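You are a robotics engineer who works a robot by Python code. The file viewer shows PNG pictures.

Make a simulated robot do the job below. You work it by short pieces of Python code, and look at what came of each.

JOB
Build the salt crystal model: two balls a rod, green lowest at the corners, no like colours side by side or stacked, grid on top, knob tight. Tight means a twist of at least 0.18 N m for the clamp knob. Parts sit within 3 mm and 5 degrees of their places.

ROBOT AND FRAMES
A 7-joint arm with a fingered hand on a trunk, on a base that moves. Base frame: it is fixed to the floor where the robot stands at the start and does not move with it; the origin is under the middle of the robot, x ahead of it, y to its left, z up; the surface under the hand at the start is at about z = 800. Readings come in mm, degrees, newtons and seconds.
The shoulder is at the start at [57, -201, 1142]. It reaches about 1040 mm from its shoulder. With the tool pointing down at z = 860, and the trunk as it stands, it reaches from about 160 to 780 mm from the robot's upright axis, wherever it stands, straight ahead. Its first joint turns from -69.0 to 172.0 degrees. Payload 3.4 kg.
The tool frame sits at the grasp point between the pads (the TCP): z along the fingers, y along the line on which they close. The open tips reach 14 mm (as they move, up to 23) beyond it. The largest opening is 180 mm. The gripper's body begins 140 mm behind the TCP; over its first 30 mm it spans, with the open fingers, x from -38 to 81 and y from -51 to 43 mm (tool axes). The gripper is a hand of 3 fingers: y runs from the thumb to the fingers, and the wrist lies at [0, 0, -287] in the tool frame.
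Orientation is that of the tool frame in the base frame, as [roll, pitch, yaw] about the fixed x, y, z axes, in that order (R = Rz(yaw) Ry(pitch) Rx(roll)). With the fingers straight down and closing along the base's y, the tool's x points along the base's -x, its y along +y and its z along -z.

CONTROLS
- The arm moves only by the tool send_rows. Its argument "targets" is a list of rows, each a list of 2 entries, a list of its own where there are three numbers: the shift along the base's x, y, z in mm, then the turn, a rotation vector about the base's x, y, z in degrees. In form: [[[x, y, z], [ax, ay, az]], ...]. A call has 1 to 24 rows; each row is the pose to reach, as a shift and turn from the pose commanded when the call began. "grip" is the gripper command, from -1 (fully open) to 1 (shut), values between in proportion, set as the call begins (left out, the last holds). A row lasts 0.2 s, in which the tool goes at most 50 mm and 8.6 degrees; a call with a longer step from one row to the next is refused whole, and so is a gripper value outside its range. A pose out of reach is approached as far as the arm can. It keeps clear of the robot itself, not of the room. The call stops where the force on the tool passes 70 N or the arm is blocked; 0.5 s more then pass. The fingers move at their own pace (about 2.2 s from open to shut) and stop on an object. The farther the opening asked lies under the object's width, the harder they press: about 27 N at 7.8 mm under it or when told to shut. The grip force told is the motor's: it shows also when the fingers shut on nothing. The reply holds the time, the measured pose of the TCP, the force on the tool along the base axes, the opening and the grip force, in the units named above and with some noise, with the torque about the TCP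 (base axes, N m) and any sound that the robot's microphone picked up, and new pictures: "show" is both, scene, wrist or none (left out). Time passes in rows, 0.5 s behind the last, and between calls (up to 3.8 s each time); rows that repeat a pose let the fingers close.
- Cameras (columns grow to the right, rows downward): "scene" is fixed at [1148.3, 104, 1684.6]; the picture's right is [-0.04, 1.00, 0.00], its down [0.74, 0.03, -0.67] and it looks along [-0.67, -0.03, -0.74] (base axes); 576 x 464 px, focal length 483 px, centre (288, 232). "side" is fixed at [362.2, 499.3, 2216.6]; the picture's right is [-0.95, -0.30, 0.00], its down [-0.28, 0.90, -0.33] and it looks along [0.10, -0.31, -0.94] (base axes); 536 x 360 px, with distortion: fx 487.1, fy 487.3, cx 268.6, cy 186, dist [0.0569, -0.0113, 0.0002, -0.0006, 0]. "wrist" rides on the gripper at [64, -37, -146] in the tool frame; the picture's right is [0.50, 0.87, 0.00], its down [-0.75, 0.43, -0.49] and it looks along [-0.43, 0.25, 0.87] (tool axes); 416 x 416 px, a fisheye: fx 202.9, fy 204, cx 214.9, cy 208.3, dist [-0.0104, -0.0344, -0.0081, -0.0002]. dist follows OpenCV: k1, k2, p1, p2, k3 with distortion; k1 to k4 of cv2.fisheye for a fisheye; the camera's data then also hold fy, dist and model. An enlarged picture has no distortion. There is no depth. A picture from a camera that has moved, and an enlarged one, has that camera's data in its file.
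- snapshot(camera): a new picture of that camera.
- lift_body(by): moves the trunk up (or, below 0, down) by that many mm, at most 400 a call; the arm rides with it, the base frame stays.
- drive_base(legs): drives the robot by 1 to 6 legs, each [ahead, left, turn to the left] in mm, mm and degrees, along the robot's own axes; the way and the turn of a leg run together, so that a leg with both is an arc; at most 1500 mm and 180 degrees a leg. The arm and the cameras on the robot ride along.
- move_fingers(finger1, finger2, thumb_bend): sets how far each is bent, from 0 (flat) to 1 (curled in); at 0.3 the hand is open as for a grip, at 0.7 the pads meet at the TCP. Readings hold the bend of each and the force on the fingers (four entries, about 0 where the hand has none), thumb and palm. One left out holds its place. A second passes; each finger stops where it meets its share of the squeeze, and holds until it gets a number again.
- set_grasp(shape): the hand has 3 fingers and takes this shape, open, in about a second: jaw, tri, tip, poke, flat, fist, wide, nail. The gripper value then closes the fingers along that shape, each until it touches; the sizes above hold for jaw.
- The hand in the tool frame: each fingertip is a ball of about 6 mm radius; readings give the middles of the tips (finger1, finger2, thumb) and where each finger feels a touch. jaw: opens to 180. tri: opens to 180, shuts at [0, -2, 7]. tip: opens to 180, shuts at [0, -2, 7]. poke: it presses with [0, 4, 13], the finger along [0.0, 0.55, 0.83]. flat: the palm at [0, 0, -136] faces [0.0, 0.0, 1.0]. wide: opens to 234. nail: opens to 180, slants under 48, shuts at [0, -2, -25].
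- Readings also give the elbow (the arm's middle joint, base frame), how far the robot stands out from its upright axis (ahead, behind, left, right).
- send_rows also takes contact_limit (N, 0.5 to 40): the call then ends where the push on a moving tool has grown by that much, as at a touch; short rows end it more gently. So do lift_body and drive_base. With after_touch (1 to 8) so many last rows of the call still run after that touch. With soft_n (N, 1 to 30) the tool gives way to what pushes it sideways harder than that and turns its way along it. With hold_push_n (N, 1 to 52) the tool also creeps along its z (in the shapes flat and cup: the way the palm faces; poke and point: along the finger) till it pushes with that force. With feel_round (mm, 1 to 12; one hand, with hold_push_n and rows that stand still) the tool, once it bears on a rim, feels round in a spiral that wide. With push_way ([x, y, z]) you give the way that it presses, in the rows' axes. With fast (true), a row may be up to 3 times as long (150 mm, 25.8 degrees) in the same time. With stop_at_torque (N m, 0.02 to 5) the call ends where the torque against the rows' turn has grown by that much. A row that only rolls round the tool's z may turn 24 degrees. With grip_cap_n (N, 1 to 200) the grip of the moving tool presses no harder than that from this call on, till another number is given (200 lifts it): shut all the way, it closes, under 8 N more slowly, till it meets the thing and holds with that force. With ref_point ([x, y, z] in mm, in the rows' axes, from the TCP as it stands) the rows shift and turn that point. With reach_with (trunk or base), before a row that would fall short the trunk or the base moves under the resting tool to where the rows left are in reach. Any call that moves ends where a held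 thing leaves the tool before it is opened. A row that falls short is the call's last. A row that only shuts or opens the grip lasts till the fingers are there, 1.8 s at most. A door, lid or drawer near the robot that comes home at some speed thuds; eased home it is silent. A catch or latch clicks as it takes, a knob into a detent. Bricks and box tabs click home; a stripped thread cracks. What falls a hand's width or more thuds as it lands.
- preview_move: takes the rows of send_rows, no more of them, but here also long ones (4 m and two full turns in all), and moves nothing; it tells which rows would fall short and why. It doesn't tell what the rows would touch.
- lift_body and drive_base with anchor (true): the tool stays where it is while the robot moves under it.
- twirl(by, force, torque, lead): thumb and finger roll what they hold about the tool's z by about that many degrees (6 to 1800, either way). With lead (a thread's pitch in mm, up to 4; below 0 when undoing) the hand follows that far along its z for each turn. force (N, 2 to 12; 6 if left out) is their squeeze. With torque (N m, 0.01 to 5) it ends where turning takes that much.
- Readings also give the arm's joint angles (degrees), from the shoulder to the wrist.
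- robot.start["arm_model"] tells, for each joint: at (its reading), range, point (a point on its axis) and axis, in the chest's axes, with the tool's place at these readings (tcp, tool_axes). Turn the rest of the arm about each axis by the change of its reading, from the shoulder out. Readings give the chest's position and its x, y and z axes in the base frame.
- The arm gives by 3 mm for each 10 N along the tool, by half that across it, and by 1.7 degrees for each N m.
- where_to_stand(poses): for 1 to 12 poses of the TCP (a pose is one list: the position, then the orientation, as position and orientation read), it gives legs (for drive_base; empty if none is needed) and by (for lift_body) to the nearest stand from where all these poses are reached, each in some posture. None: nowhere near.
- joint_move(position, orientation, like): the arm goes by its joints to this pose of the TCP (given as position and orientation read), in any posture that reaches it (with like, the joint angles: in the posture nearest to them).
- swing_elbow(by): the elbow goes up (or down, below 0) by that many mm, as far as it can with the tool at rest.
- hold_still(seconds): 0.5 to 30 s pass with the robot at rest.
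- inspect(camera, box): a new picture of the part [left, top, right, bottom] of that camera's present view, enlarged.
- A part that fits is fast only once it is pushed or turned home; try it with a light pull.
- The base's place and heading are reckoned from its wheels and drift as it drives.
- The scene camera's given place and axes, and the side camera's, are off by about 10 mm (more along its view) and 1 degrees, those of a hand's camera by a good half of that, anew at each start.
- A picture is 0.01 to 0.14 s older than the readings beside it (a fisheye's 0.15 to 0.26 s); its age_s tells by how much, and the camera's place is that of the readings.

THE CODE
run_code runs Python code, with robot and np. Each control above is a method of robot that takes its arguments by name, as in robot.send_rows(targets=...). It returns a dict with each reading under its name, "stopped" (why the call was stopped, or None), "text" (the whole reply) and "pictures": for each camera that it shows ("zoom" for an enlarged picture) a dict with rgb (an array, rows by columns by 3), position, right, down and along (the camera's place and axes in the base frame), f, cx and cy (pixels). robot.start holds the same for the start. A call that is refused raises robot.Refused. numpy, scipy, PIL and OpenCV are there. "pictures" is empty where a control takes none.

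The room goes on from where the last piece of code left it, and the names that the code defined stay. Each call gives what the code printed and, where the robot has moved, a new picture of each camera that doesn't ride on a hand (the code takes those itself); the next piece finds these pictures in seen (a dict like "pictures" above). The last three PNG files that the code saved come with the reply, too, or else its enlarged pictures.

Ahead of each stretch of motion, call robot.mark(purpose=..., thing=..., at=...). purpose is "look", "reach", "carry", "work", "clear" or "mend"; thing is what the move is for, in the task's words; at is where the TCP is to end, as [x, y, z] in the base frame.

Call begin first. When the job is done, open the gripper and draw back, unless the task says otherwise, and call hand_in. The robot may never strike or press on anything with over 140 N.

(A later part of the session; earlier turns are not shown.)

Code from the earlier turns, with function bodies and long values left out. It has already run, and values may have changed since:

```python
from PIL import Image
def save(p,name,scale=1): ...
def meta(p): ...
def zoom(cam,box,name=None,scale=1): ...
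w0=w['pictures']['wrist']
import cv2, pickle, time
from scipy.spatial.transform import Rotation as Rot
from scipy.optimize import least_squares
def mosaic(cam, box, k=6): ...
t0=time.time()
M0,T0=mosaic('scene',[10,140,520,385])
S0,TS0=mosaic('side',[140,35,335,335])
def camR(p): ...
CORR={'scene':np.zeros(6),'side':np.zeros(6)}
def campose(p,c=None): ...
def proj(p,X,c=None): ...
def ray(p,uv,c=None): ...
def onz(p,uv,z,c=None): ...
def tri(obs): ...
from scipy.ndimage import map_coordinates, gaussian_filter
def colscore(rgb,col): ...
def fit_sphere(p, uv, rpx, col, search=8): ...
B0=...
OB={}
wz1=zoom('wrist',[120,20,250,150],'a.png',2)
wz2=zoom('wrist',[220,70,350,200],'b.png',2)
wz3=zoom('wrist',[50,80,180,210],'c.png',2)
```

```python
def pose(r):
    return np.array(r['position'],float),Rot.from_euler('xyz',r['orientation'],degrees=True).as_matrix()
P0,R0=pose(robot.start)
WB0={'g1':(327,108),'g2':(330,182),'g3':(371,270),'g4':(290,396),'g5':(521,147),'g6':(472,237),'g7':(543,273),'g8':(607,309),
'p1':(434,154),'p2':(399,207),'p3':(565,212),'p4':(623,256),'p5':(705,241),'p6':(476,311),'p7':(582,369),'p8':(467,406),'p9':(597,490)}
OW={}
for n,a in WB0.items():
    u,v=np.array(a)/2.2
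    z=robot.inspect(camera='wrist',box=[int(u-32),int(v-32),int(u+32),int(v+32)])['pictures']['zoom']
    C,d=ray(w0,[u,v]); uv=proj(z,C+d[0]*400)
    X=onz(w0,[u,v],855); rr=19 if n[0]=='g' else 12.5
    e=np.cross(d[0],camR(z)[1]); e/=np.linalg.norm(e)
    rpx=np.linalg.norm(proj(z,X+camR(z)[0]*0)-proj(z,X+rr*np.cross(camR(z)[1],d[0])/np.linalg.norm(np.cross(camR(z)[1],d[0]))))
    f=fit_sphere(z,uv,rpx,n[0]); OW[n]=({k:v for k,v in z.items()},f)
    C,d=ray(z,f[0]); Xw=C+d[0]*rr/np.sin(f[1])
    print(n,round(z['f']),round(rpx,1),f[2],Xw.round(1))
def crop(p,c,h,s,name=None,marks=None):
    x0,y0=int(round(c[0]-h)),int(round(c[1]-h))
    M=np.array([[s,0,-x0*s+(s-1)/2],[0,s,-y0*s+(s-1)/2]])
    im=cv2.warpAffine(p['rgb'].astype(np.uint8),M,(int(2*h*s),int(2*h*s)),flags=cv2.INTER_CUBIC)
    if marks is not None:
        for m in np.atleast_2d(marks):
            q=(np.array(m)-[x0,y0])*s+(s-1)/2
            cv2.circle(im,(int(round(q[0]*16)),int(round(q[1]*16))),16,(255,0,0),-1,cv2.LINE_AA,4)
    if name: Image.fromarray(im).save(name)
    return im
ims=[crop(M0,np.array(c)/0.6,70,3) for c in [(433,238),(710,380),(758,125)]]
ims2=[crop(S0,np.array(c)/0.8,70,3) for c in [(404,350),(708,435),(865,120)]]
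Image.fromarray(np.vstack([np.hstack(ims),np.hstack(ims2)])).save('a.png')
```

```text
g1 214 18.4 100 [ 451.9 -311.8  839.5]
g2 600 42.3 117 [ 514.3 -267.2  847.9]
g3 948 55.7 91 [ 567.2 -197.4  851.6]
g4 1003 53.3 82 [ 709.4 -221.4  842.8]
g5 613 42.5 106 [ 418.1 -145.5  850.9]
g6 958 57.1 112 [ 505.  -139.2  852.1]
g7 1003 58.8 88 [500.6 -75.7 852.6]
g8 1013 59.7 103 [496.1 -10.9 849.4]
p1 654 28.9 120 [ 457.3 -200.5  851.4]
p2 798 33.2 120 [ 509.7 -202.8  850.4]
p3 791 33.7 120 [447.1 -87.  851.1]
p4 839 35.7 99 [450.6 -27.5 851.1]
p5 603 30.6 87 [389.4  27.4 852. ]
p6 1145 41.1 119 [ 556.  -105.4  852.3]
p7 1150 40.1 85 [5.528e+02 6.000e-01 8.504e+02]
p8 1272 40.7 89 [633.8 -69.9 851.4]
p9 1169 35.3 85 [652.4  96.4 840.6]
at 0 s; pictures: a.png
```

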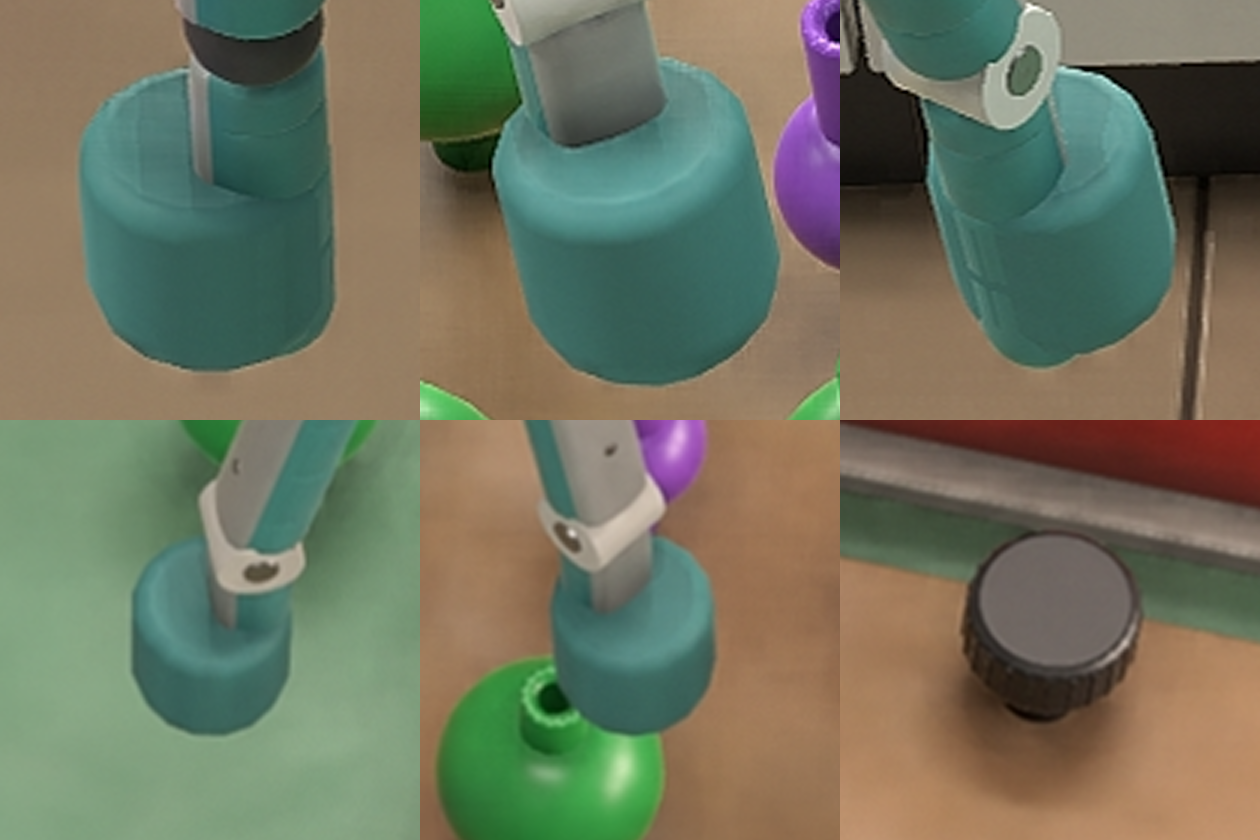

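```python
def sheet(p,pts,h,s,name,ncol=6,marks=True):
    ims=[crop(p,c,h,s,marks=[c] if marks else None) for c in pts]
    while len(ims)%ncol: ims.append(np.zeros_like(ims[0]))
    Image.fromarray(np.vstack([np.hstack(ims[i:i+ncol]) for i in range(0,len(ims),ncol)])).save(name)
def bright(p,uv,h=7):
    x0,y0=int(round(uv[0]))-h,int(round(uv[1]))-h
    a=p['rgb'][y0:y0+2*h+1,x0:x0+2*h+1].astype(float).min(axis=2)
    a=gaussian_filter(a,0.8); m=a.max(); wgt=np.clip(a-(m-0.35*(m-np.median(a))),0,None)
    yy,xx=np.mgrid[:2*h+1,:2*h+1]
    return np.array([x0+(wgt*xx).sum()/wgt.sum(),y0+(wgt*yy).sum()/wgt.sum()])
# rods: index (i along x near->far, j along y right->left)
RT={(0,0):((1452,423),(346,1075)),(0,1):((1564,416),(320,1185)),(0,2):((1674,409),(293,1298)),
(1,0):((1482,515),(238,1054)),(1,1):((1602,495),(209,1161)),(1,2):((1712,500),(183,1275)),
(2,0):((1513,615),(132,1033)),(2,1):((1634,607),(103,1141)),(2,2):((1754,600),(73,1252))}
RTo={k:(bright(M0,np.array(a)/0.6),bright(S0,np.array(b)/0.8)) for k,(a,b) in RT.items()}
sheet(M0,[v[0] for v in RTo.values()],20,6,'a.png',5); sheet(S0,[v[1] for v in RTo.values()],20,6,'b.png',5)
PN={(0,0):((475,356),(858,337)),(0,3):((778,346),(798,602)),(0,4):((879,342),(777,696)),(0,5):((979,339),(756,793)),(1,5):((982,448),(616,761)),
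(2,0):((423,589),(599,282)),(2,1):((537,585),(576,366)),(2,2):((649,581),(552,453)),(2,3):((762,577),(528,543)),(2,4):((874,573),(503,635)),(2,5):((986,570),(477,730))}
PNo={k:(bright(M0,np.array(a)/0.6),bright(S0,np.array(b)/0.8)) for k,(a,b) in PN.items()}
sheet(M0,[v[0] for v in PNo.values()],20,5,'c.png',6)
for k,v in list(RTo.items())+list(PNo.items()):
    X,e=tri([(M0,v[0]),(S0,v[1])]); print(k,X.round(1),np.round(e,1))
```

```text
(0, 0) [567.9 319.  980.7] [2.7 2.7]
(0, 1) [561.4 377.5 981.2] [2.7 2.7]
(0, 2) [554.9 435.8 981.9] [2.7 2.7]
(1, 0) [626.3 325.3 980.2] [2.6 2.6]
(1, 1) [618.  384.  988.6] [2.4 2.4]
(1, 2) [613.4 442.1 981.4] [2.6 2.6]
(2, 0) [684.9 331.5 979.9] [2.5 2.5]
(2, 1) [678.4 390.  980.4] [2.5 2.5]
(2, 2) [671.9 448.4 980.8] [2.6 2.6]
(0, 0) [ 430.5 -259.2  853.2] [1.4 1.4]
(0, 3) [416.8 -66.1 855.2] [2.2 2.2]
(0, 4) [412.3  -1.8 855.7] [2.3 2.3]
(0, 5) [407.7  62.5 856.3] [2.5 2.5]
(1, 5) [495.4  68.5 855.7] [2.2 2.2]
(2, 0) [ 606.5 -246.8  853.3] [0.5 0.5]
(2, 1) [ 602.  -182.7  853.8] [0.9 0.9]
(2, 2) [ 597.3 -118.3  854.3] [1.2 1.2]
(2, 3) [592.7 -53.9 854.8] [1.5 1.5]
(2, 4) [588.   10.3 855. ] [1.8 1.8]
(2, 5) [583.2  74.6 855.2] [2. 2.]
at 0 s; pictures: a.png, b.png, c.png
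```

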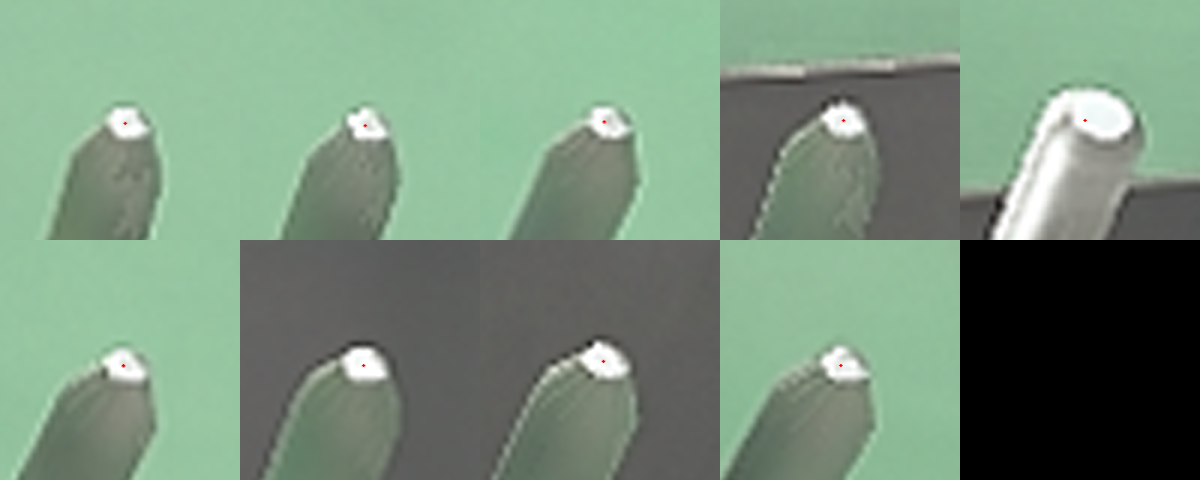

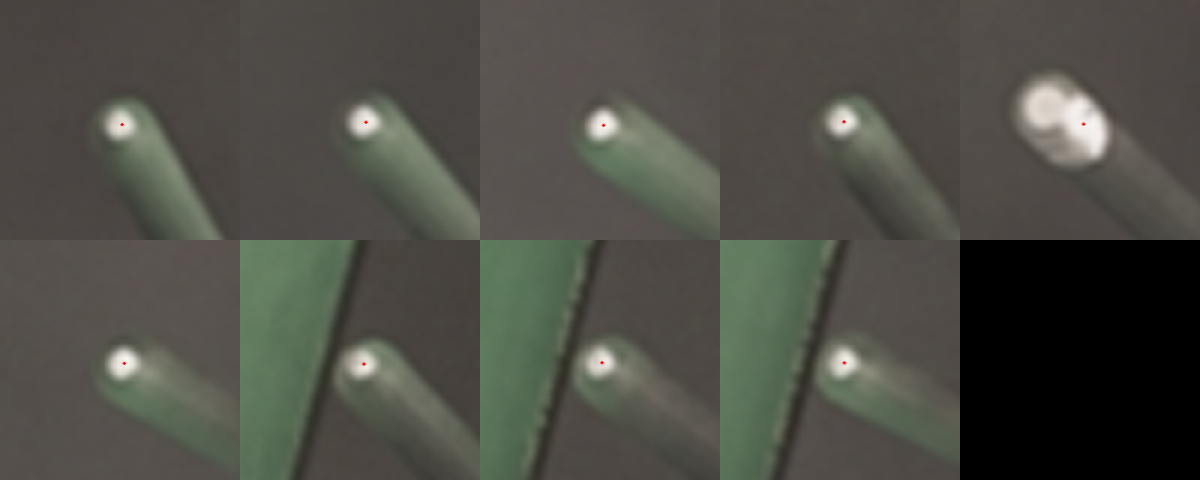

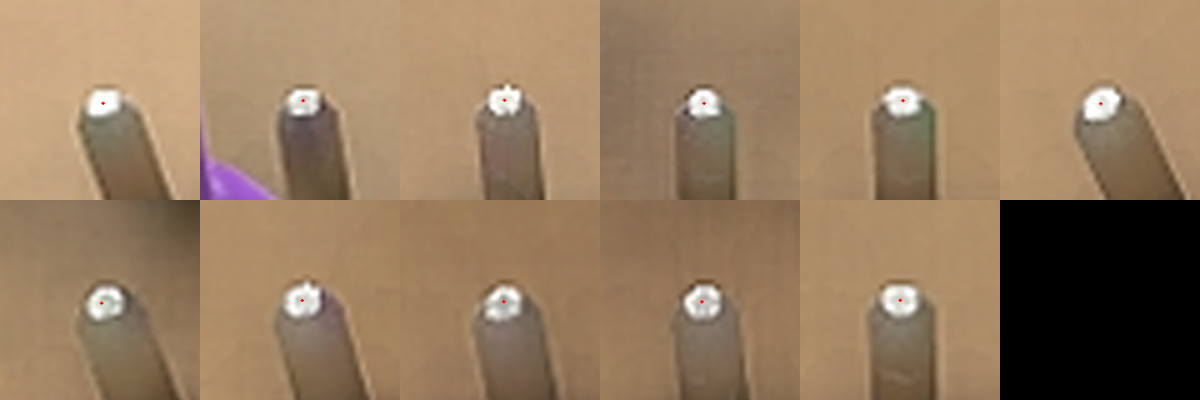

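```python
def cropxy(c,h,s,q):  # crop coords -> picture coords
    x0,y0=int(round(c[0]-h)),int(round(c[1]-h))
    return np.array([x0,y0])+(np.array(q)-(s-1)/2)/s
PAD=[(M0,'th',cropxy(np.array((433,238))/0.6,70,3,(207,219))),(M0,'f2',cropxy(np.array((710,380))/0.6,70,3,(216,221))),(M0,'f1',cropxy(np.array((758,125))/0.6,70,3,(211,210))),
(S0,'f2',cropxy(np.array((404,350))/0.8,70,3,(211,215))),(S0,'f1',cropxy(np.array((708,435))/0.8,70,3,(214,214)))]
PDIR={'f1':np.array([.866,.5,0]),'f2':np.array([-.866,.5,0]),'th':np.array([0,-1.,0])}
RTo[(1,1)]=(cropxy(RTo[(1,1)][0],20,6,(140,119)),cropxy(RTo[(1,1)][1],20,6,(86,106)))
def light(p): return {k:v for k,v in p.items() if k!='rgb'}
def wrist_pose(p,c):
    R=camR(p); C=np.array(p['position'],float)
    return Rot.from_rotvec(np.radians(c[3:6])).as_matrix()@R, C+R.T@c[:3]
CORR['wrist']=np.zeros(6)
def campose(p,c=None):
    cam=p.get('cam')
    if c is None: c=CORR.get(cam,np.zeros(6))
    if 'R_' not in p: p['R_']=camR(p)
    R=p['R_']; C=np.array(p['position'],float)
    if cam=='wrist': C=C+R.T@c[:3]
    else: C=C+c[:3]
    return Rot.from_rotvec(np.radians(c[3:6])).as_matrix()@R,C
w0['cam']='wrist'
for n in OW: OW[n][0]['cam']='wrist'
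class BA:
    def __init__(s): s.v={}; s.pr={}; s.f=[]
    def var(s,n,x,sig=None):
        s.v[n]=np.atleast_1d(np.array(x,float))
        if sig is not None: s.pr[n]=(s.v[n].copy(),np.array(sig,float))
    def solve(s,verbose=True):
        names=list(s.v); idx=np.cumsum([0]+[len(s.v[n]) for n in names])
        def un(x): return {n:x[idx[i]:idx[i+1]] for i,n in enumerate(names)}
        def res(x):
            V=un(x); return np.concatenate([(V[n]-a)/b for n,(a,b) in s.pr.items()]+[np.atleast_1d(f(V)) for _,f in s.f])
        r=least_squares(res,np.concatenate([s.v[n] for n in names]),loss='soft_l1',f_scale=2,x_scale='jac',max_nfev=40)
        s.v={n:v.copy() for n,v in un(r.x).items()}
        s.sd=un(np.sqrt(np.diag(np.linalg.pinv(r.jac.T@r.jac))))
        if verbose:
            print('cost',round(r.cost,1),'n',len(r.fun))
            for n,f in s.f:
                e=np.atleast_1d(f(s.v))
                if abs(e).max()>3: print('  big',n,e.round(1))
def ang_res(p,uv,X,c,sig_px):
    return (proj(p,X,c)-uv)/sig_px
def rodpos(V,k):
    x,y,a,pit,z,zc=V['rods']; a=np.radians(a); i,j=k[0]-1,k[1]-1
    return np.array([x+pit*(i*np.cos(a)-j*np.sin(a)),y+pit*(i*np.sin(a)+j*np.cos(a)),zc if k==(1,1) else z])
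def ballpos(V,n):
    z={'g4':V['zt'][0],'p9':V['zt'][0],'g9':V['zl'][0]}.get(n,V['zb'][0])
    return np.r_[V[n],z]
ba=BA()
ba.var('scene',np.zeros(6),[10,10,12,.8,.8,.8]); ba.var('side',np.zeros(6),[10,10,14,.8,.8,.8]); ba.var('wrist',np.zeros(6),[4,4,5,.5,.5,.5])
ba.var('zb',851); ba.var('zt',843); ba.var('zl',835); ba.var('zp',838); ba.var('rods',[615,370,6,58.9,965,973]); ba.var('rad',[19,12.5])
ba.var('pad',[102,0],[2,3])
M0l,S0l=light(M0),light(S0)
for n,(fa,fb) in OB.items():
    ba.var(n,tri([(M0,fa[0]),(S0,fb[0])])[0][:2]-[4,14])
    for p,f,cam in [(M0l,fa,'scene'),(S0l,fb,'side')]+([(light(OW[n][0]),OW[n][1],'wrist')] if n in OW else []):
        if f[2]<45: continue
        sg=0.3 if f[2]>70 else 0.8
        if cam=='wrist': sg*=1.5
        ba.f.append((n+cam,lambda V,p=p,f=f,cam=cam,n=n,sg=sg: ang_res(p,f[0],ballpos(V,n),V[cam],sg)))
for k,(a,b) in RTo.items():
    ba.f.append((f'rod{k}',lambda V,k=k,a=a,b=b: np.r_[ang_res(M0l,a,rodpos(V,k),V['scene'],.4),ang_res(S0l,b,rodpos(V,k),V['side'],.4)]))
for k,(a,b) in PNo.items():
    ba.var(f'pin{k}',tri([(M0,a),(S0,b)])[0][:2]-[4,14])
    ba.f.append((f'pin{k}',lambda V,k=k,a=a,b=b: np.r_[ang_res(M0l,a,np.r_[V[f'pin{k}'],V['zp']],V['scene'],.4),ang_res(S0l,b,np.r_[V[f'pin{k}'],V['zp']],V['side'],.4)]))
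for p,n,uv in PAD:
    ba.f.append(('pad'+n,lambda V,p=light(p),n=n,uv=uv: ang_res(p,uv,P0+R0@(PDIR[n]*V['pad'][0]+[0,0,V['pad'][1]]),V[p['cam']],2.0)))
t0=time.time(); ba.solve(); print(time.time()-t0)
for n in ['scene','side','wrist','zb','zt','zl','zp','rods','pad','g1','g4','p9']: print(n,ba.v[n].round(2),ba.sd[n].round(2))
for c in CORR: CORR[c]=ba.v[c]
for n,(fa,fb) in OB.items():
    X=ballpos(ba.v,n); print(n,X.round(1),round(np.sin(fa[1])*np.linalg.norm(X-campose(M0)[1]),2),round(np.sin(fb[1])*np.linalg.norm(X-campose(S0)[1]),2))
```

```text
code10:36: RuntimeWarning: invalid value encountered in sqrt
  s.sd=un(np.sqrt(np.diag(np.linalg.pinv(r.jac.T@r.jac))))
cost 23.8 n 214
39.6955132484436
scene [ 5.82 -3.25 -2.58  0.67  0.25 -0.69] [4.46 2.44 4.57 0.04 0.12 0.13]
side [ 1.74  0.32  3.51  0.04 -0.42 -0.1 ] [2.83 4.69 8.24 0.06 0.09 0.16]
wrist [ 1.49 -2.51  0.24 -0.06  0.56 -0.09] [0.71 1.6  2.26 0.1  0.11 0.16]
zb [835.58] [3.56]
zt [827.13] [3.61]
zl [816.58] [3.67]
zp [821.05] [3.64]
rods [621.2  380.72   5.9   60.23 950.28 961.24] [1.52 3.61 0.18 0.45 3.01 2.98]
pad [100.64  -0.74] [0.81 2.58]
g1 [ 449.14 -315.13] [1.33 1.69]
g4 [ 716.27 -228.71] [1.35 1.17]
p9 [656.91  99.67] [1.03 1.59]
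g1 [ 449.1 -315.1  835.6] 19.81 19.57
g2 [ 512.7 -273.7  835.6] 19.77 19.64
g3 [ 568.4 -202.7  835.6] 19.82 19.55
g4 [ 716.3 -228.7  827.1] 19.74 19.56
g5 [ 413.7 -147.4  835.6] 19.71 19.74
g6 [ 504.  -141.5  835.6] 19.81 19.65
g7 [499.8 -75.4 835.6] 19.83 19.65
g8 [495.4  -9.3 835.6] 19.83 19.72
g9 [478.9 127.3 816.6] 19.81 19.73
p1 [ 453.9 -205.1  835.6] 12.89 12.92
p2 [ 508.4 -207.6  835.6] 12.91 14.66
p3 [444.1 -87.  835.6] 12.98 12.98
p4 [448.2 -25.5 835.6] 12.95 12.97
p5 [385.1  31.9 835.6] 12.95 12.96
p6 [ 557.1 -106.8  835.6] 12.94 12.99
p7 [554.    2.6 835.6] 12.92 12.96
p8 [638.2 -70.4 835.6] 12.97 13.0
p9 [656.9  99.7 827.1] 12.97 12.89
at 0 s; pictures: none, as the robot has not moved
```

```python
AM=robot.start['arm_model']
Q0=np.array(AM['at']); AX=np.array(AM['axis']); AX/=np.linalg.norm(AX,axis=1)[:,None]; PT=np.array(AM['point']); RNG=np.array(AM['range'])
TA=np.array(AM['tool_axes']); print(TA)
CH0=np.array(robot.start['chest position']); CA0=np.array(robot.start['chest axes']).T
def rodr(a,t):
    K=np.array([[0,-a[2],a[1]],[a[2],0,-a[0]],[-a[1],a[0],0]]); return np.eye(3)+np.sin(t)*K+(1-np.cos(t))*K@K
def rv2m(v):
    t=np.linalg.norm(v); return np.eye(3) if t<1e-12 else rodr(np.array(v)/t,t)
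def fk(q,ch=CH0,ca=CA0,full=False):
    R=ca.copy(); t=ch.copy(); pts=[]; axs=[]
    for i in range(7):
        pts.append(R@PT[i]+t); axs.append(R@AX[i])
        Ri=rodr(AX[i],np.radians(q[i]-Q0[i])); t=t+R@(PT[i]-Ri@PT[i]); R=R@Ri
    P=R@np.array(AM['tcp'])+t; T=R@TA.T
    return (P,T,np.array(pts),np.array(axs)) if full else (P,T)
print(fk(Q0),P0,R0)
print(fk(Q0,full=True)[2].round(0))
def Rdown(yaw): return rodr([0,0,1],np.radians(yaw))@np.diag([-1.,1,-1])
def eul(R): return [float(x) for x in Rot.from_matrix(R).as_euler('xyz',degrees=True)]
poses=[[675,447,850],[675,447,1020],[688,327,850],[555,434,850],[690,-350,815],[450,-440,830],[716,-229,830],[385,32,838],[385,32,950],[414,-147,838]]
r=robot.where_to_stand(poses=[p+eul(Rdown(0)) for p in poses]); print(r['text'])
zoom('side',[280,170,460,350],'a.png',1.6)
zoom('scene',[0,380,576,464],'b.png',1.6)
```

```text
[[-9.914e-01  0.000e+00 -1.308e-01]
 [ 8.000e-04  1.000e+00 -6.300e-03]
 [ 1.308e-01 -6.400e-03 -9.914e-01]]
(array([ 558.22154, -102.03403, 1075.04886]), array([[-9.99960600e-01, -1.04400000e-05,  3.22480000e-03],
       [-2.48200000e-05,  1.00002308e+00, -2.76556000e-03],
       [-3.22480000e-03, -2.75042000e-03, -9.99983640e-01]])) [ 561.8 -106.  1072.2] [[-9.99996954e-01  1.74532837e-03 -1.74532571e-03]
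 [ 1.74532571e-03  9.99998477e-01  3.04617110e-06]
 [ 1.74532837e-03 -1.22464447e-16 -9.99998477e-01]]
[[  58. -127. 1142.]
 [  58. -202. 1142.]
 [ 155. -262. 1158.]
 [ 395. -379. 1208.]
 [ 481. -316. 1259.]
 [ 557. -101. 1362.]
 [ 557. -101. 1307.]]
legs: [[0.0, 225.0, 0.0], [0.0, 0.0, 15.0]]
by: -200.0
at 0 s; pictures: scene, side, a.png, b.png
```

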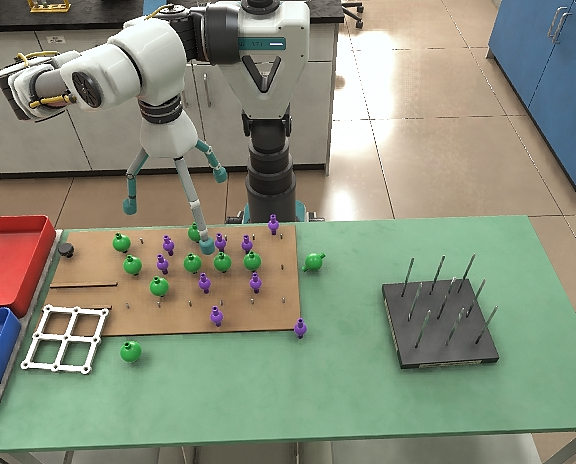

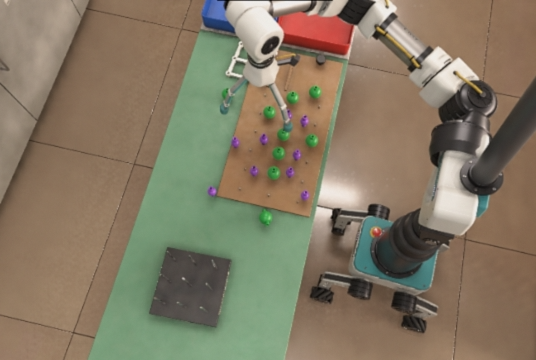

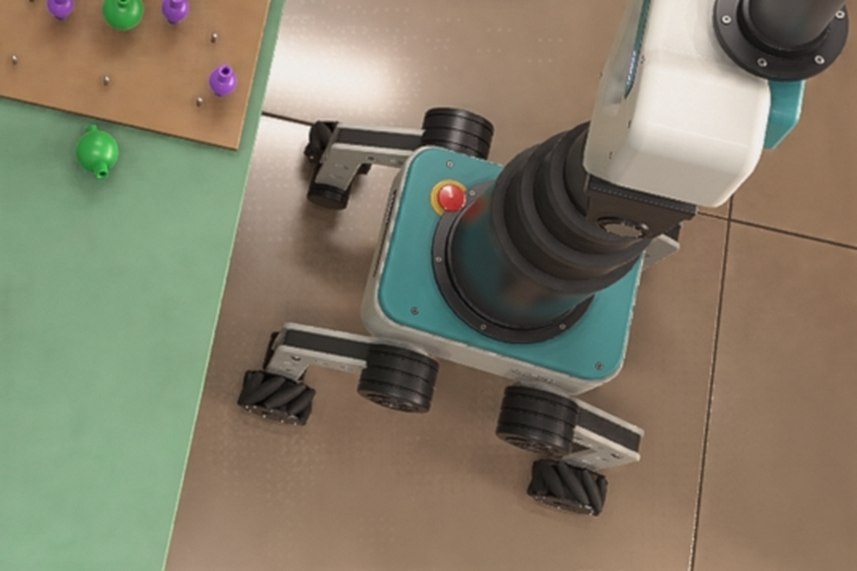

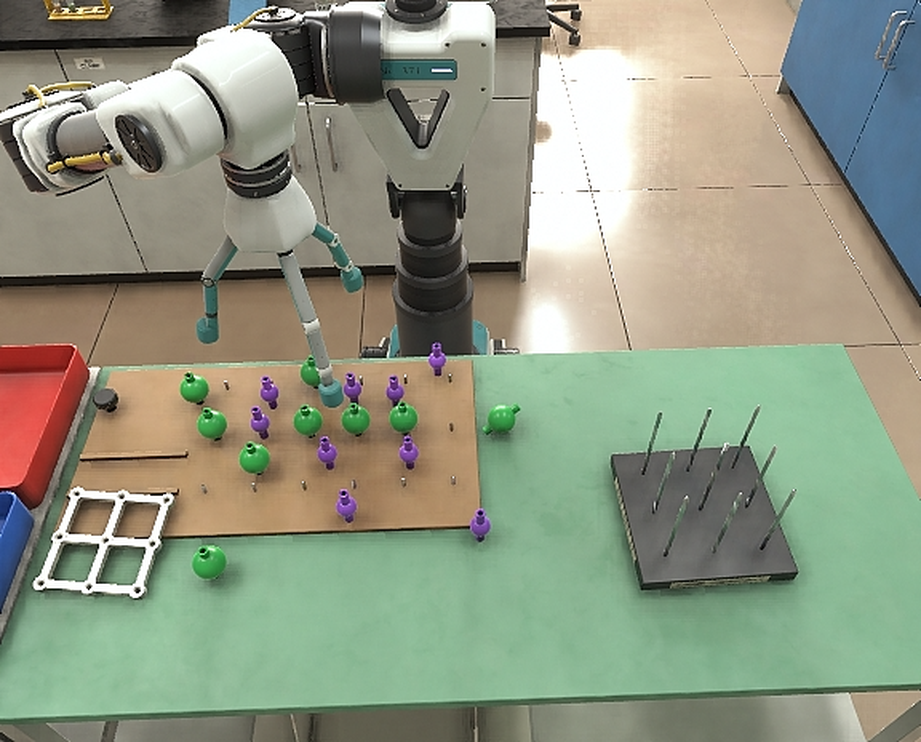

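```python
def ik(P,R,q0,ch,ca,iters=150,qpref=None,marg=3):
    q=np.array(q0,float)
    lo,hi=RNG[:,0]+marg,RNG[:,1]-marg
    for it in range(iters):
        p,T,pts,axs=fk(q,ch,ca,True)
        e=np.r_[P-p,Rot.from_matrix(R@T.T).as_rotvec()*300]
        J=np.vstack([np.cross(axs,p-pts).T,axs.T*300])
        free=np.ones(7,bool)
        for _ in range(3):
            Jf=J*free; Ji=Jf.T@np.linalg.inv(Jf@Jf.T+25*np.eye(6)); dq=np.degrees(Ji@e)
            if qpref is not None and it<iters*0.6: dq+=(np.eye(7)-Ji@Jf)@((qpref-q)*0.1*free)
            bad=((q+dq<lo)&(q<=lo+1e-6))|((q+dq>hi)&(q>=hi-1e-6))
            if not bad.any(): break
            free&=~bad
        m=abs(dq).max()
        if m>10: dq*=10/m
        q=np.clip(q+dq,lo,hi)
        if np.linalg.norm(e)<0.2 and (qpref is None or it>=iters*0.6): break
    return q,np.linalg.norm(e)
def stand(dx,dy,h,dz=0):
    Rz=rodr([0,0,1],np.radians(h)); return Rz@(CH0-[0,3.7,0])+[dx,dy,dz],Rz@CA0
tg={'far_hi':[675,447,1010],'far_lo':[675,447,850],'r20':[688,327,1010],'r02':[555,434,1010],'grid':[630,-335,815],'gridc':[690,-345,815],'knob':[450,-440,830],'g4':[716,-229,830],'p5':[385,32,838],'p5hi':[385,32,950],'g5':[414,-147,838]}
for st in [(50,280,0),(20,250,15),(0,230,25),(0,210,35)]:
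    ch,ca=stand(*st); print(st,'shoulder',fk(Q0,ch,ca,True)[2][1].round(0))
    for n,P in tg.items():
        q,e=ik(np.array(P,float),Rdown(st[2]),Q0,ch,ca); print('  ',n,q.round(0),round(e,1),fk(q,ch,ca,True)[2][3].round(0))
```

```text
(50, 280, 0) shoulder [ 108.   75. 1142.]
   far_hi [106.  -8. -77.  40. -93. 104. 140.] 0.0 [ 478.  162. 1210.]
   far_lo [ 93.  -6. -81.  48. -99.  94. 143.] 0.0 [ 487.  144. 1119.]
   r20 [104.   9. -76.  57. -92. 107. 139.] 0.0 [ 489.   48. 1197.]
   r02 [104.   1. -75.  73. -87. 106. 163.] 0.0 [ 490.   98. 1197.]
   grid [ 84.  68. -75.  52. -95.  89.  74.] 0.0 [ 279. -270. 1111.]
   gridc [ 88.  54. -75.  29. -99.  89.  64.] 0.0 [ 356. -220. 1112.]
   knob [ 81.  93. -80.  67. -87.  85.  63.] 0.1 [ 118. -311. 1145.]
   g4 [ 88.  54. -75.  47. -99.  92.  82.] 0.0 [ 359. -217. 1111.]
   p5 [ 79.  75. -74. 135. -94.  92. 149.] 0.0 [ 231. -290. 1112.]
   p5hi [ 91.  73. -66. 133. -78. 105. 151.] 0.0 [ 250. -284. 1140.]
   g5 [ 79.  97. -76. 118. -90.  85. 112.] 0.1 [  98. -311. 1153.]
(20, 250, 15) shoulder [ 129.   67. 1142.]
   far_hi [105.   7. -76.  46. -94. 106. 129.] 0.0 [ 501.  150. 1202.]
   far_lo [  92.   10.  -80.   52. -100.   95.  132.] 0.0 [ 509.  132. 1115.]
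   r20 [103.  24. -75.  62. -94. 108. 128.] 0.0 [ 511.   37. 1188.]
   r02 [103.  15. -74.  76. -89. 108. 152.] 0.0 [ 511.   97. 1188.]
   grid [ 80.  87. -79.  59. -88.  85.  62.] 0.0 [ 277. -290. 1133.]
   gridc [ 83.  75. -76.  40. -93.  88.  54.] 0.0 [ 346. -252. 1118.]
   knob [ 87. 112. -90.  72. -83.  82.  49.] 0.0 [ 117. -319. 1163.]
   g4 [ 85.  73. -75.  55. -95.  90.  72.] 0.0 [ 359. -243. 1118.]
   p5 [ 77.  91. -74. 139. -92.  87. 138.] 0.1 [ 253. -299. 1142.]
   p5hi [ 89.  89. -64. 136. -76. 103. 139.] 0.0 [ 267. -294. 1151.]
   g5 [ 80. 114. -82. 122. -88.  80.  98.] 0.0 [ 105. -316. 1184.]
(0, 230, 25) shoulder [ 139.   69. 1142.]
   far_hi [104.  18. -76.  49. -95. 107. 121.] 0.0 [ 514.  145. 1197.]
   far_lo [  91.   21.  -78.   56. -100.   95.  124.] 0.1 [ 520.  126. 1112.]
   r20 [103.  35. -74.  65. -94. 109. 120.] 0.0 [ 522.   32. 1183.]
   r02 [102.  25. -74.  78. -89. 109. 144.] 0.1 [ 522.   98. 1181.]
   grid [ 82.  99. -86.  62. -83.  81.  52.] 0.0 [ 279. -291. 1151.]
   gridc [ 81.  87. -81.  43. -85.  85.  45.] 0.0 [ 345. -258. 1133.]
   knob [ 93. 123. -94.  73. -86.  84.  39.] 0.0 [ 117. -317. 1152.]
   g4 [ 82.  85. -77.  58. -90.  88.  63.] 0.0 [ 360. -248. 1132.]
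   p5 [ 77. 103. -76. 140. -91.  83. 128.] 0.1 [ 257. -298. 1168.]
   p5hi [ 90. 100. -65. 138. -75. 101. 129.] 0.0 [ 266. -296. 1160.]
   g5 [ 83. 126. -87. 123. -88.  79.  88.] 0.0 [ 105. -313. 1190.]
(0, 210, 35) shoulder [ 165.   75. 1142.]
   far_hi [104.  31. -75.  57. -95. 108. 117.] 0.0 [ 544.  133. 1189.]
   far_lo [ 90.  34. -77.  63. -99.  95. 119.] 0.0 [ 548.  115. 1108.]
   r20 [101.  47. -72.  71. -94. 111. 114.] 0.0 [ 547.   24. 1172.]
   r02 [101.  36. -72.  83. -89. 110. 138.] 0.0 [ 549.   99. 1174.]
   grid [ 88. 113. -94.  66. -82.  80.  43.] 0.0 [ 280. -293. 1158.]
   gridc [ 86. 102. -93.  50. -79.  81.  37.] 0.2 [ 345. -267. 1150.]
   knob [ 99. 137. -93.  74. -91.  88.  28.] 0.0 [ 119. -308. 1130.]
   g4 [ 83.  99. -84.  64. -84.  84.  54.] 0.0 [ 362. -257. 1153.]
   p5 [ 88. 115. -88. 141. -90.  84. 116.] 14.9 [ 264. -297. 1164.]
   p5hi [122. 111. -89. 141. -76. 112. 123.] 3.2 [ 299. -284. 1098.]
   g5 [ 89. 140. -91. 126. -89.  81.  76.] 0.0 [  98. -303. 1180.]
at 0 s; pictures: none, as the robot has not moved
```

```python
X9=ballpos(ba.v,'g9')
c1=proj(M0,X9); c2=proj(S0,X9)
a=crop(M0,c1,90,4); b=crop(S0,c2,90,4)
Image.fromarray(np.hstack([a,b])).save('a.png'); print(c1,c2)
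Xp=ballpos(ba.v,'p9'); c3=proj(M0,Xp); c4=proj(S0,Xp)
a=crop(M0,c3,80,4); b=crop(S0,c4,80,4)
Image.fromarray(np.hstack([a,b])).save('b.png')
ck=np.array([204,397])/0.6; ck2=np.array([865,120])/0.8
Image.fromarray(np.hstack([crop(M0,ck,70,5),crop(S0,ck2,70,5)])).save('c.png')
```

```text
[1824.23728311  733.06161342] [ 751.75950569 1088.97859765]
at 0 s; pictures: a.png, b.png, c.png
```

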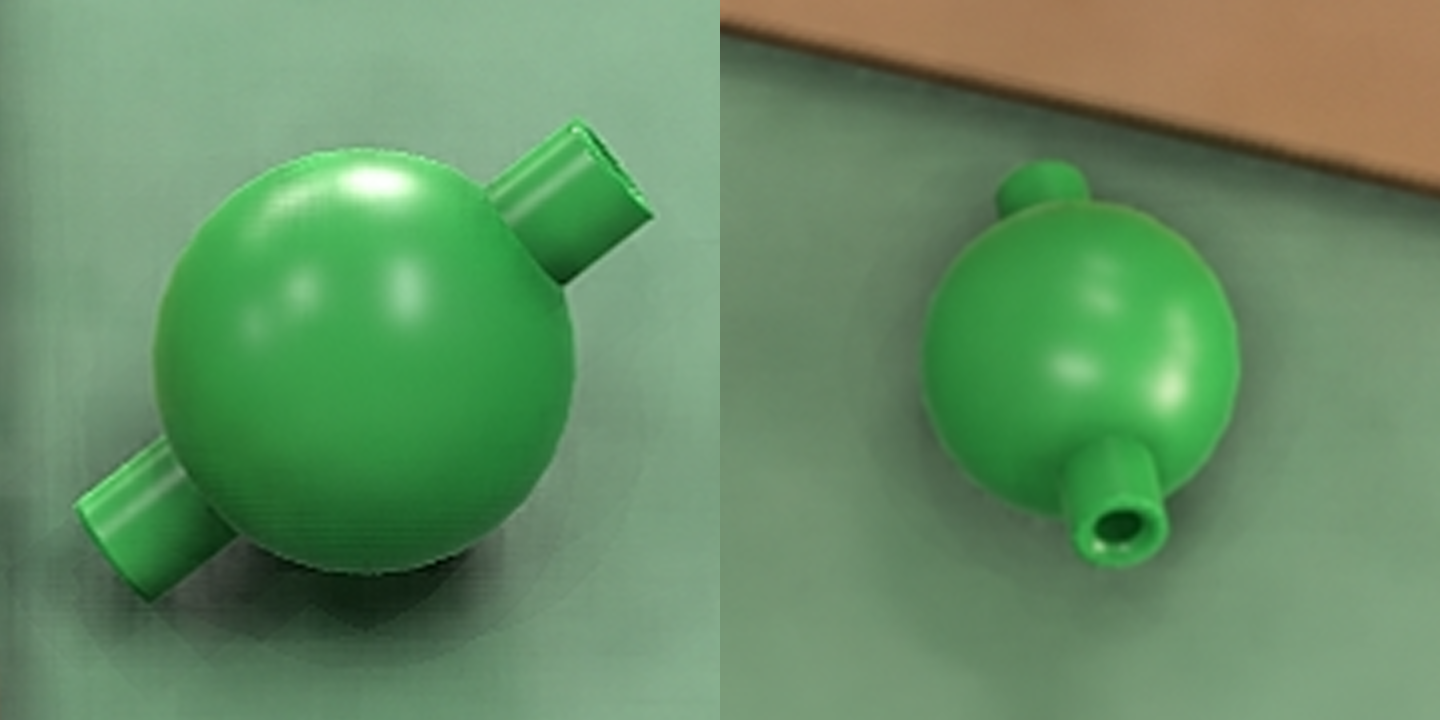

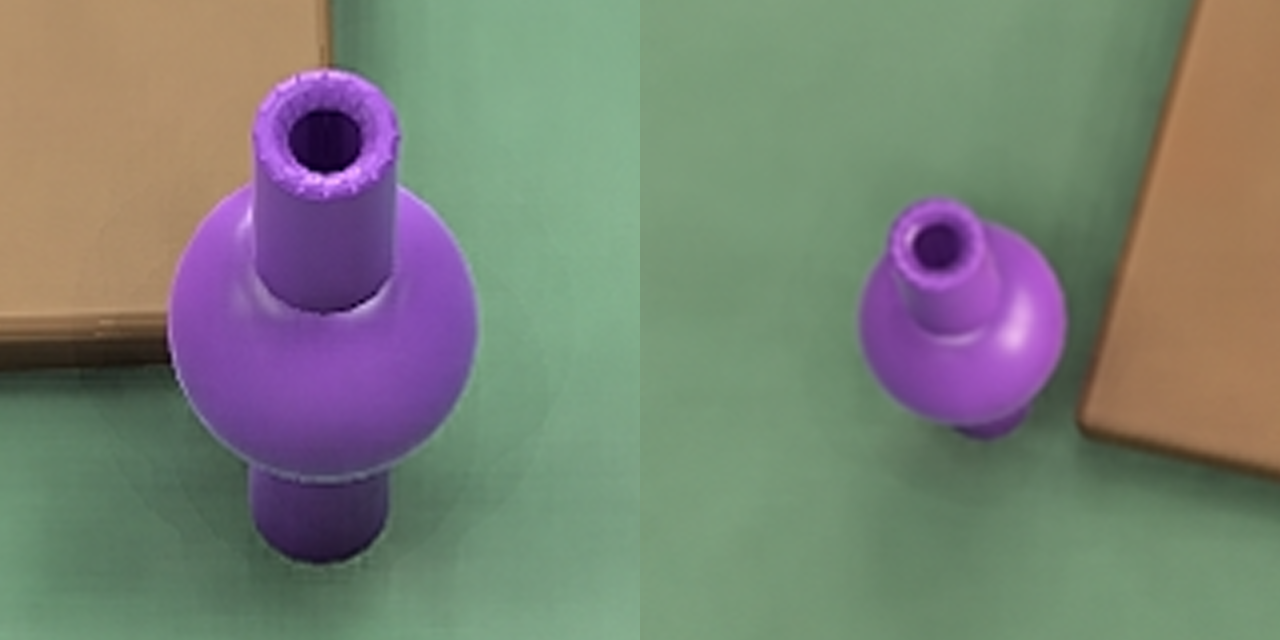

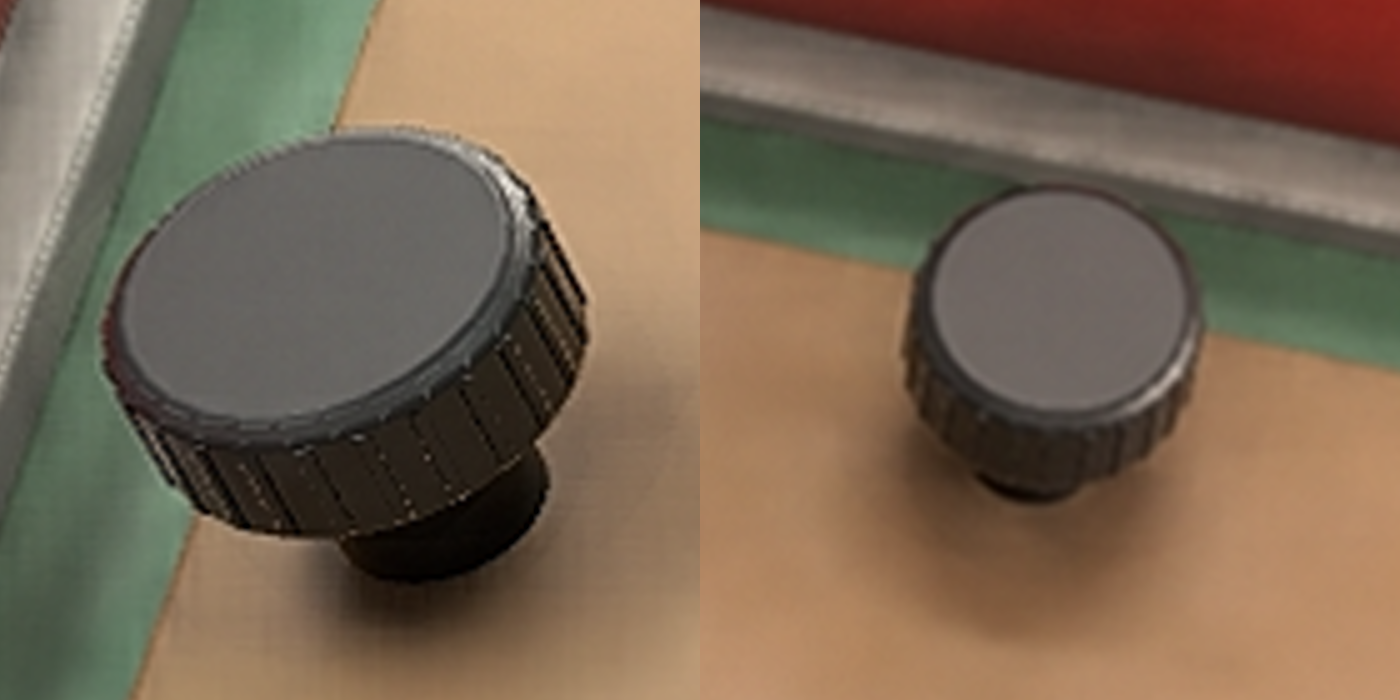

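```python
e1=tri([(M0,cropxy(c1,90,4,(616,167))),(S0,cropxy(c2,90,4,(1121-720,530)))]); print(e1,e1[0]-X9,np.linalg.norm(e1[0]-X9))
print(tri([(M0,cropxy(c3,80,4,(326,135))),(S0,cropxy(c4,80,4,(937-640,244)))]),Xp)
print('knob top',tri([(M0,cropxy(ck,70,5,(314,278))),(S0,cropxy(ck2,70,5,(1058-700,299)))]))
LOG=[]
def brief(r,extra=()):
    ks=['t','position','orientation','contact_force','wrist_torque','opening','finger_force','joint angles']+list(extra)
    print(' | '.join(f"{k}={r.get(k)}" for k in ks), '| stopped=',r.get('stopped'))
robot.mark(purpose='reach',thing='stand between the balls and the rods',at=[580,295,1072])
r=robot.drive_base(legs=[[38,250,15]]); print(r['text']); last=r
```

```text
(array([466.66027168, 150.50756903, 831.49545475]), [0.2513370992681287, 0.251337099268115]) [-12.21637676  23.19615682  14.91736112] 30.163375394212974
(array([656.96622734,  99.74302787, 856.91192823]), [0.09562421206245052, 0.0956242120624139]) [656.90531176  99.67277711 827.12798645]
knob top (array([ 463.64924646, -443.07643052,  833.2905134 ]), [0.05689923983776864, 0.056899239837729466])
t: 2.4
position: [573.8, 297.6, 1071.5]
orientation: [179.9, -0.1, -165.0]
contact_force: [0.8, -0.7, -0.1]
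wrist_torque: [-0.01, 0.01, 0.0]
opening: 179.9
finger_force: 0.1
shape: jaw
bend: [0.3, 0.3, 0.3]
finger forces: [0.0, 0.0, 0.0, 0.0, 0.0, 0.1]
fingertips: [[82.9, 47.8, 7.7], [-83.0, 48.3, 7.1], [0.0, -96.5, 7.4]]
joint angles: [106.4, 31.8, -70.3, 82.7, -84.9, 115.3, 143.3]
elbow: [481.1, -12.4, 1206.1]
trunk travel left (down, up): [-250.0, 292.0]
robot x, y, heading: [5.9, 254.9, 15.2]
stands out: [671.0, 287.0, 267.0, 466.0]
chest position: [45.8, 261.7, 1144.0]
chest axes: [[0.958, 0.2567, -0.1277], [-0.2584, 0.966, 0.0033], [0.1242, 0.0298, 0.9918]]
at 2 s; pictures: scene, side
```

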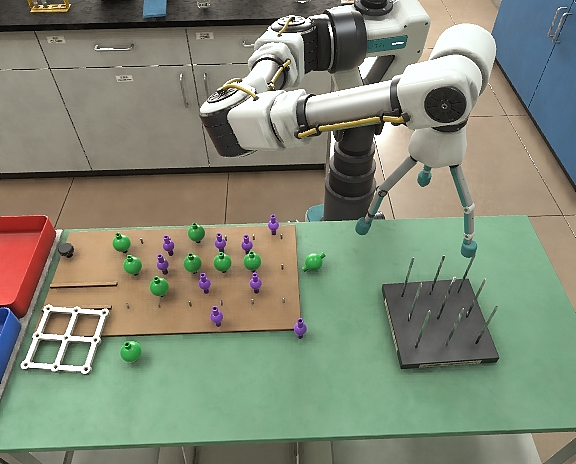

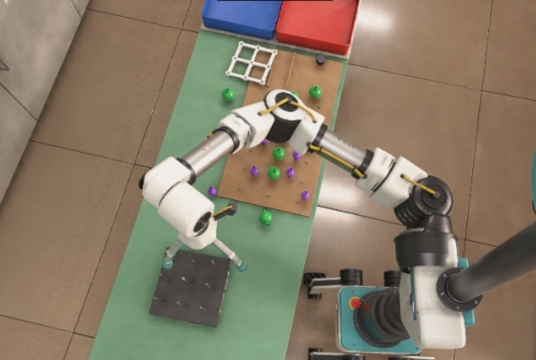

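```python
P1,R1=pose(last); RD1=last
w1=robot.snapshot(camera='wrist')['pictures']['wrist']; w1['cam']='wrist'; save(w1,'a.png',2.2)
M1,_=mosaic('scene',[345,150,490,270]); 
S1,_=mosaic('side',[150,215,260,280]); 
SG,_=mosaic('side',[205,32,294,105])
save(M1,'b.png'); 
im=np.zeros((max(S1['rgb'].shape[0],SG['rgb'].shape[0]),S1['rgb'].shape[1]+SG['rgb'].shape[1],3),np.uint8)
im[:S1['rgb'].shape[0],:S1['rgb'].shape[1]]=S1['rgb']; im[:SG['rgb'].shape[0],S1['rgb'].shape[1]:]=SG['rgb']
Image.fromarray(im).save('c.png'); print(S1['rgb'].shape,SG['rgb'].shape)
for n in PDIR:
    X=P1+R1@(PDIR[n]*ba.v['pad'][0]+[0,0,ba.v['pad'][1]]); print(n,proj(M1,X).round(1),proj(S1,X).round(1))
```

```text
(387, 658, 3) (434, 537, 3)
f1 [472.1 170.2] [549. 302.]
f2 [734.8 592.8] [108.9 285.8]
th [ 99.6 459.6] [357.9 -70.5]
at 2 s; pictures: a.png, b.png, c.png
```

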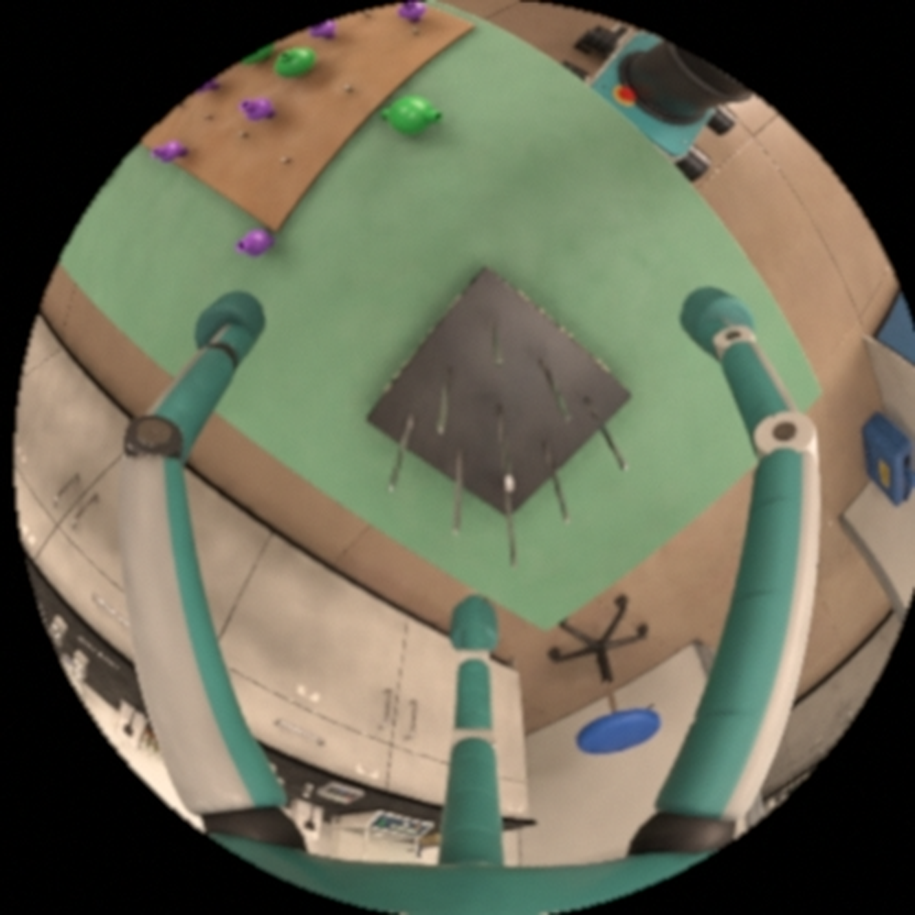

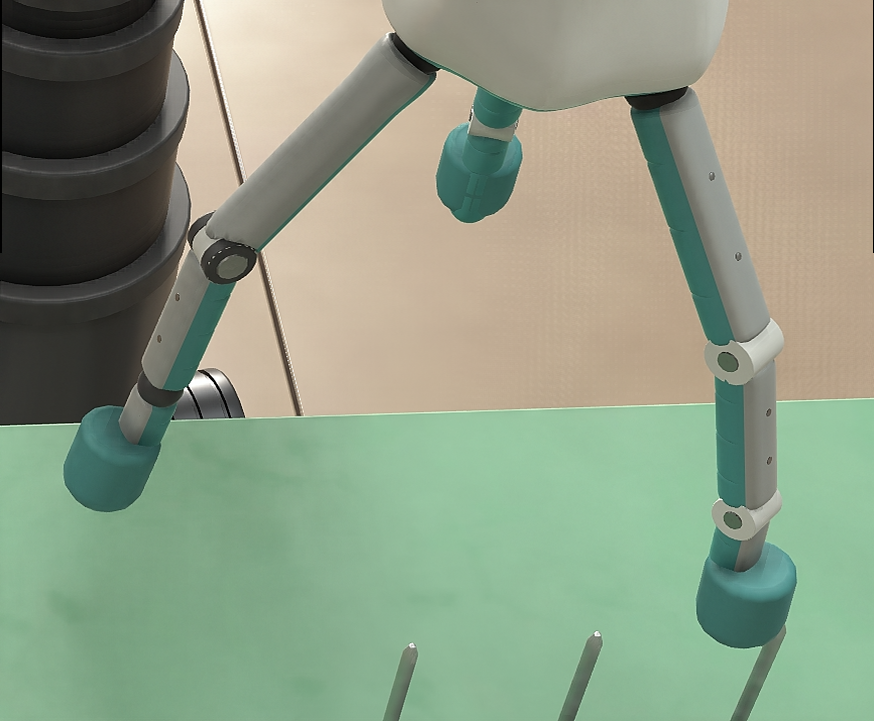

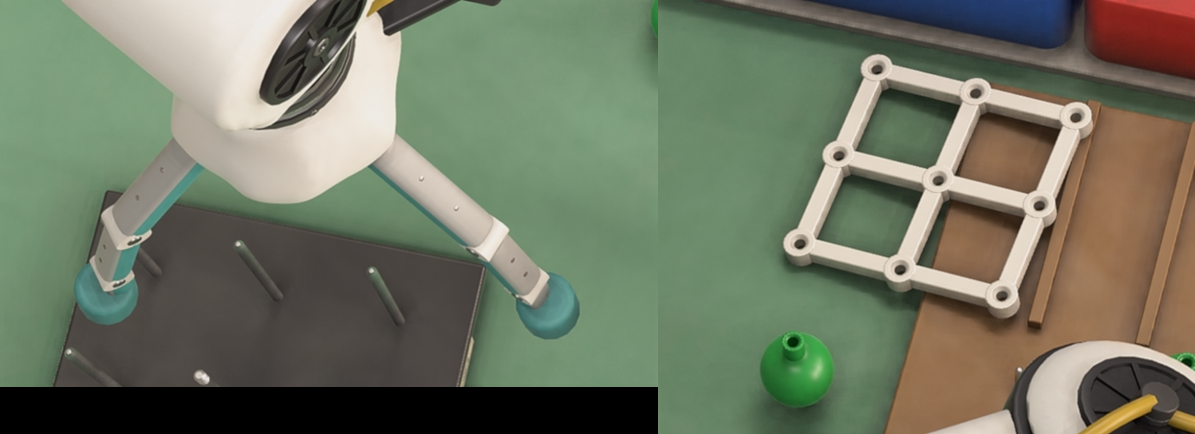

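```python
def rv2m(v):
    x,y,z=v; t=(x*x+y*y+z*z)**.5
    if t<1e-12: return np.eye(3)
    x/=t;y/=t;z/=t; s=np.sin(t); c=np.cos(t); k=1-c
    return np.array([[c+x*x*k,x*y*k-z*s,x*z*k+y*s],[x*y*k+z*s,c+y*y*k,y*z*k-x*s],[x*z*k-y*s,y*z*k+x*s,c+z*z*k]])
def campose(p,c=None):
    cam=p.get('cam')
    if c is None: c=CORR.get(cam,np.zeros(6))
    if 'R_' not in p: p['R_']=camR(p)
    R=p['R_']; C=np.array(p['position'],float)
    C=C+(R.T@c[:3] if cam=='wrist' else c[:3])
    return rv2m(np.radians(c[3:6]))@R,C
def wzoom(X,wref,half=34):
    # enlarged wrist picture round a point
    u,v=proj(wref,X)
    z=robot.inspect(camera='wrist',box=[int(max(0,u-half)),int(max(0,v-half)),int(min(416,u+half)),int(min(416,v+half))])['pictures']['zoom']; z['cam']='wrist'
    return z
WR={}
for k in RTo:
    z=wzoom(rodpos(ba.v,k),w1); WR[k]=z
ims=[crop(z,proj(z,rodpos(ba.v,k)),45,3,marks=[proj(z,rodpos(ba.v,k))]) for k,z in WR.items()]+[np.zeros((270,270,3),np.uint8)]
Image.fromarray(np.vstack([np.hstack(ims[:5]),np.hstack(ims[5:])])).save('a.png')
print([(z['f'],z['position'],z['along']) for z in WR.values()][:3],w1['position'])
```

```text
[(1149.5, array([ 522.4,  245.3, 1218.1]), array([ 0.3464,  0.3488, -0.8708])), (1132.8, array([ 522.4,  245.3, 1218.1]), array([ 0.3464,  0.3488, -0.8708])), (1050.3, array([ 522.4,  245.3, 1218.1]), array([ 0.3464,  0.3488, -0.8708]))] [ 522.4  245.3 1218.1]
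at 2 s; pictures: a.png
```

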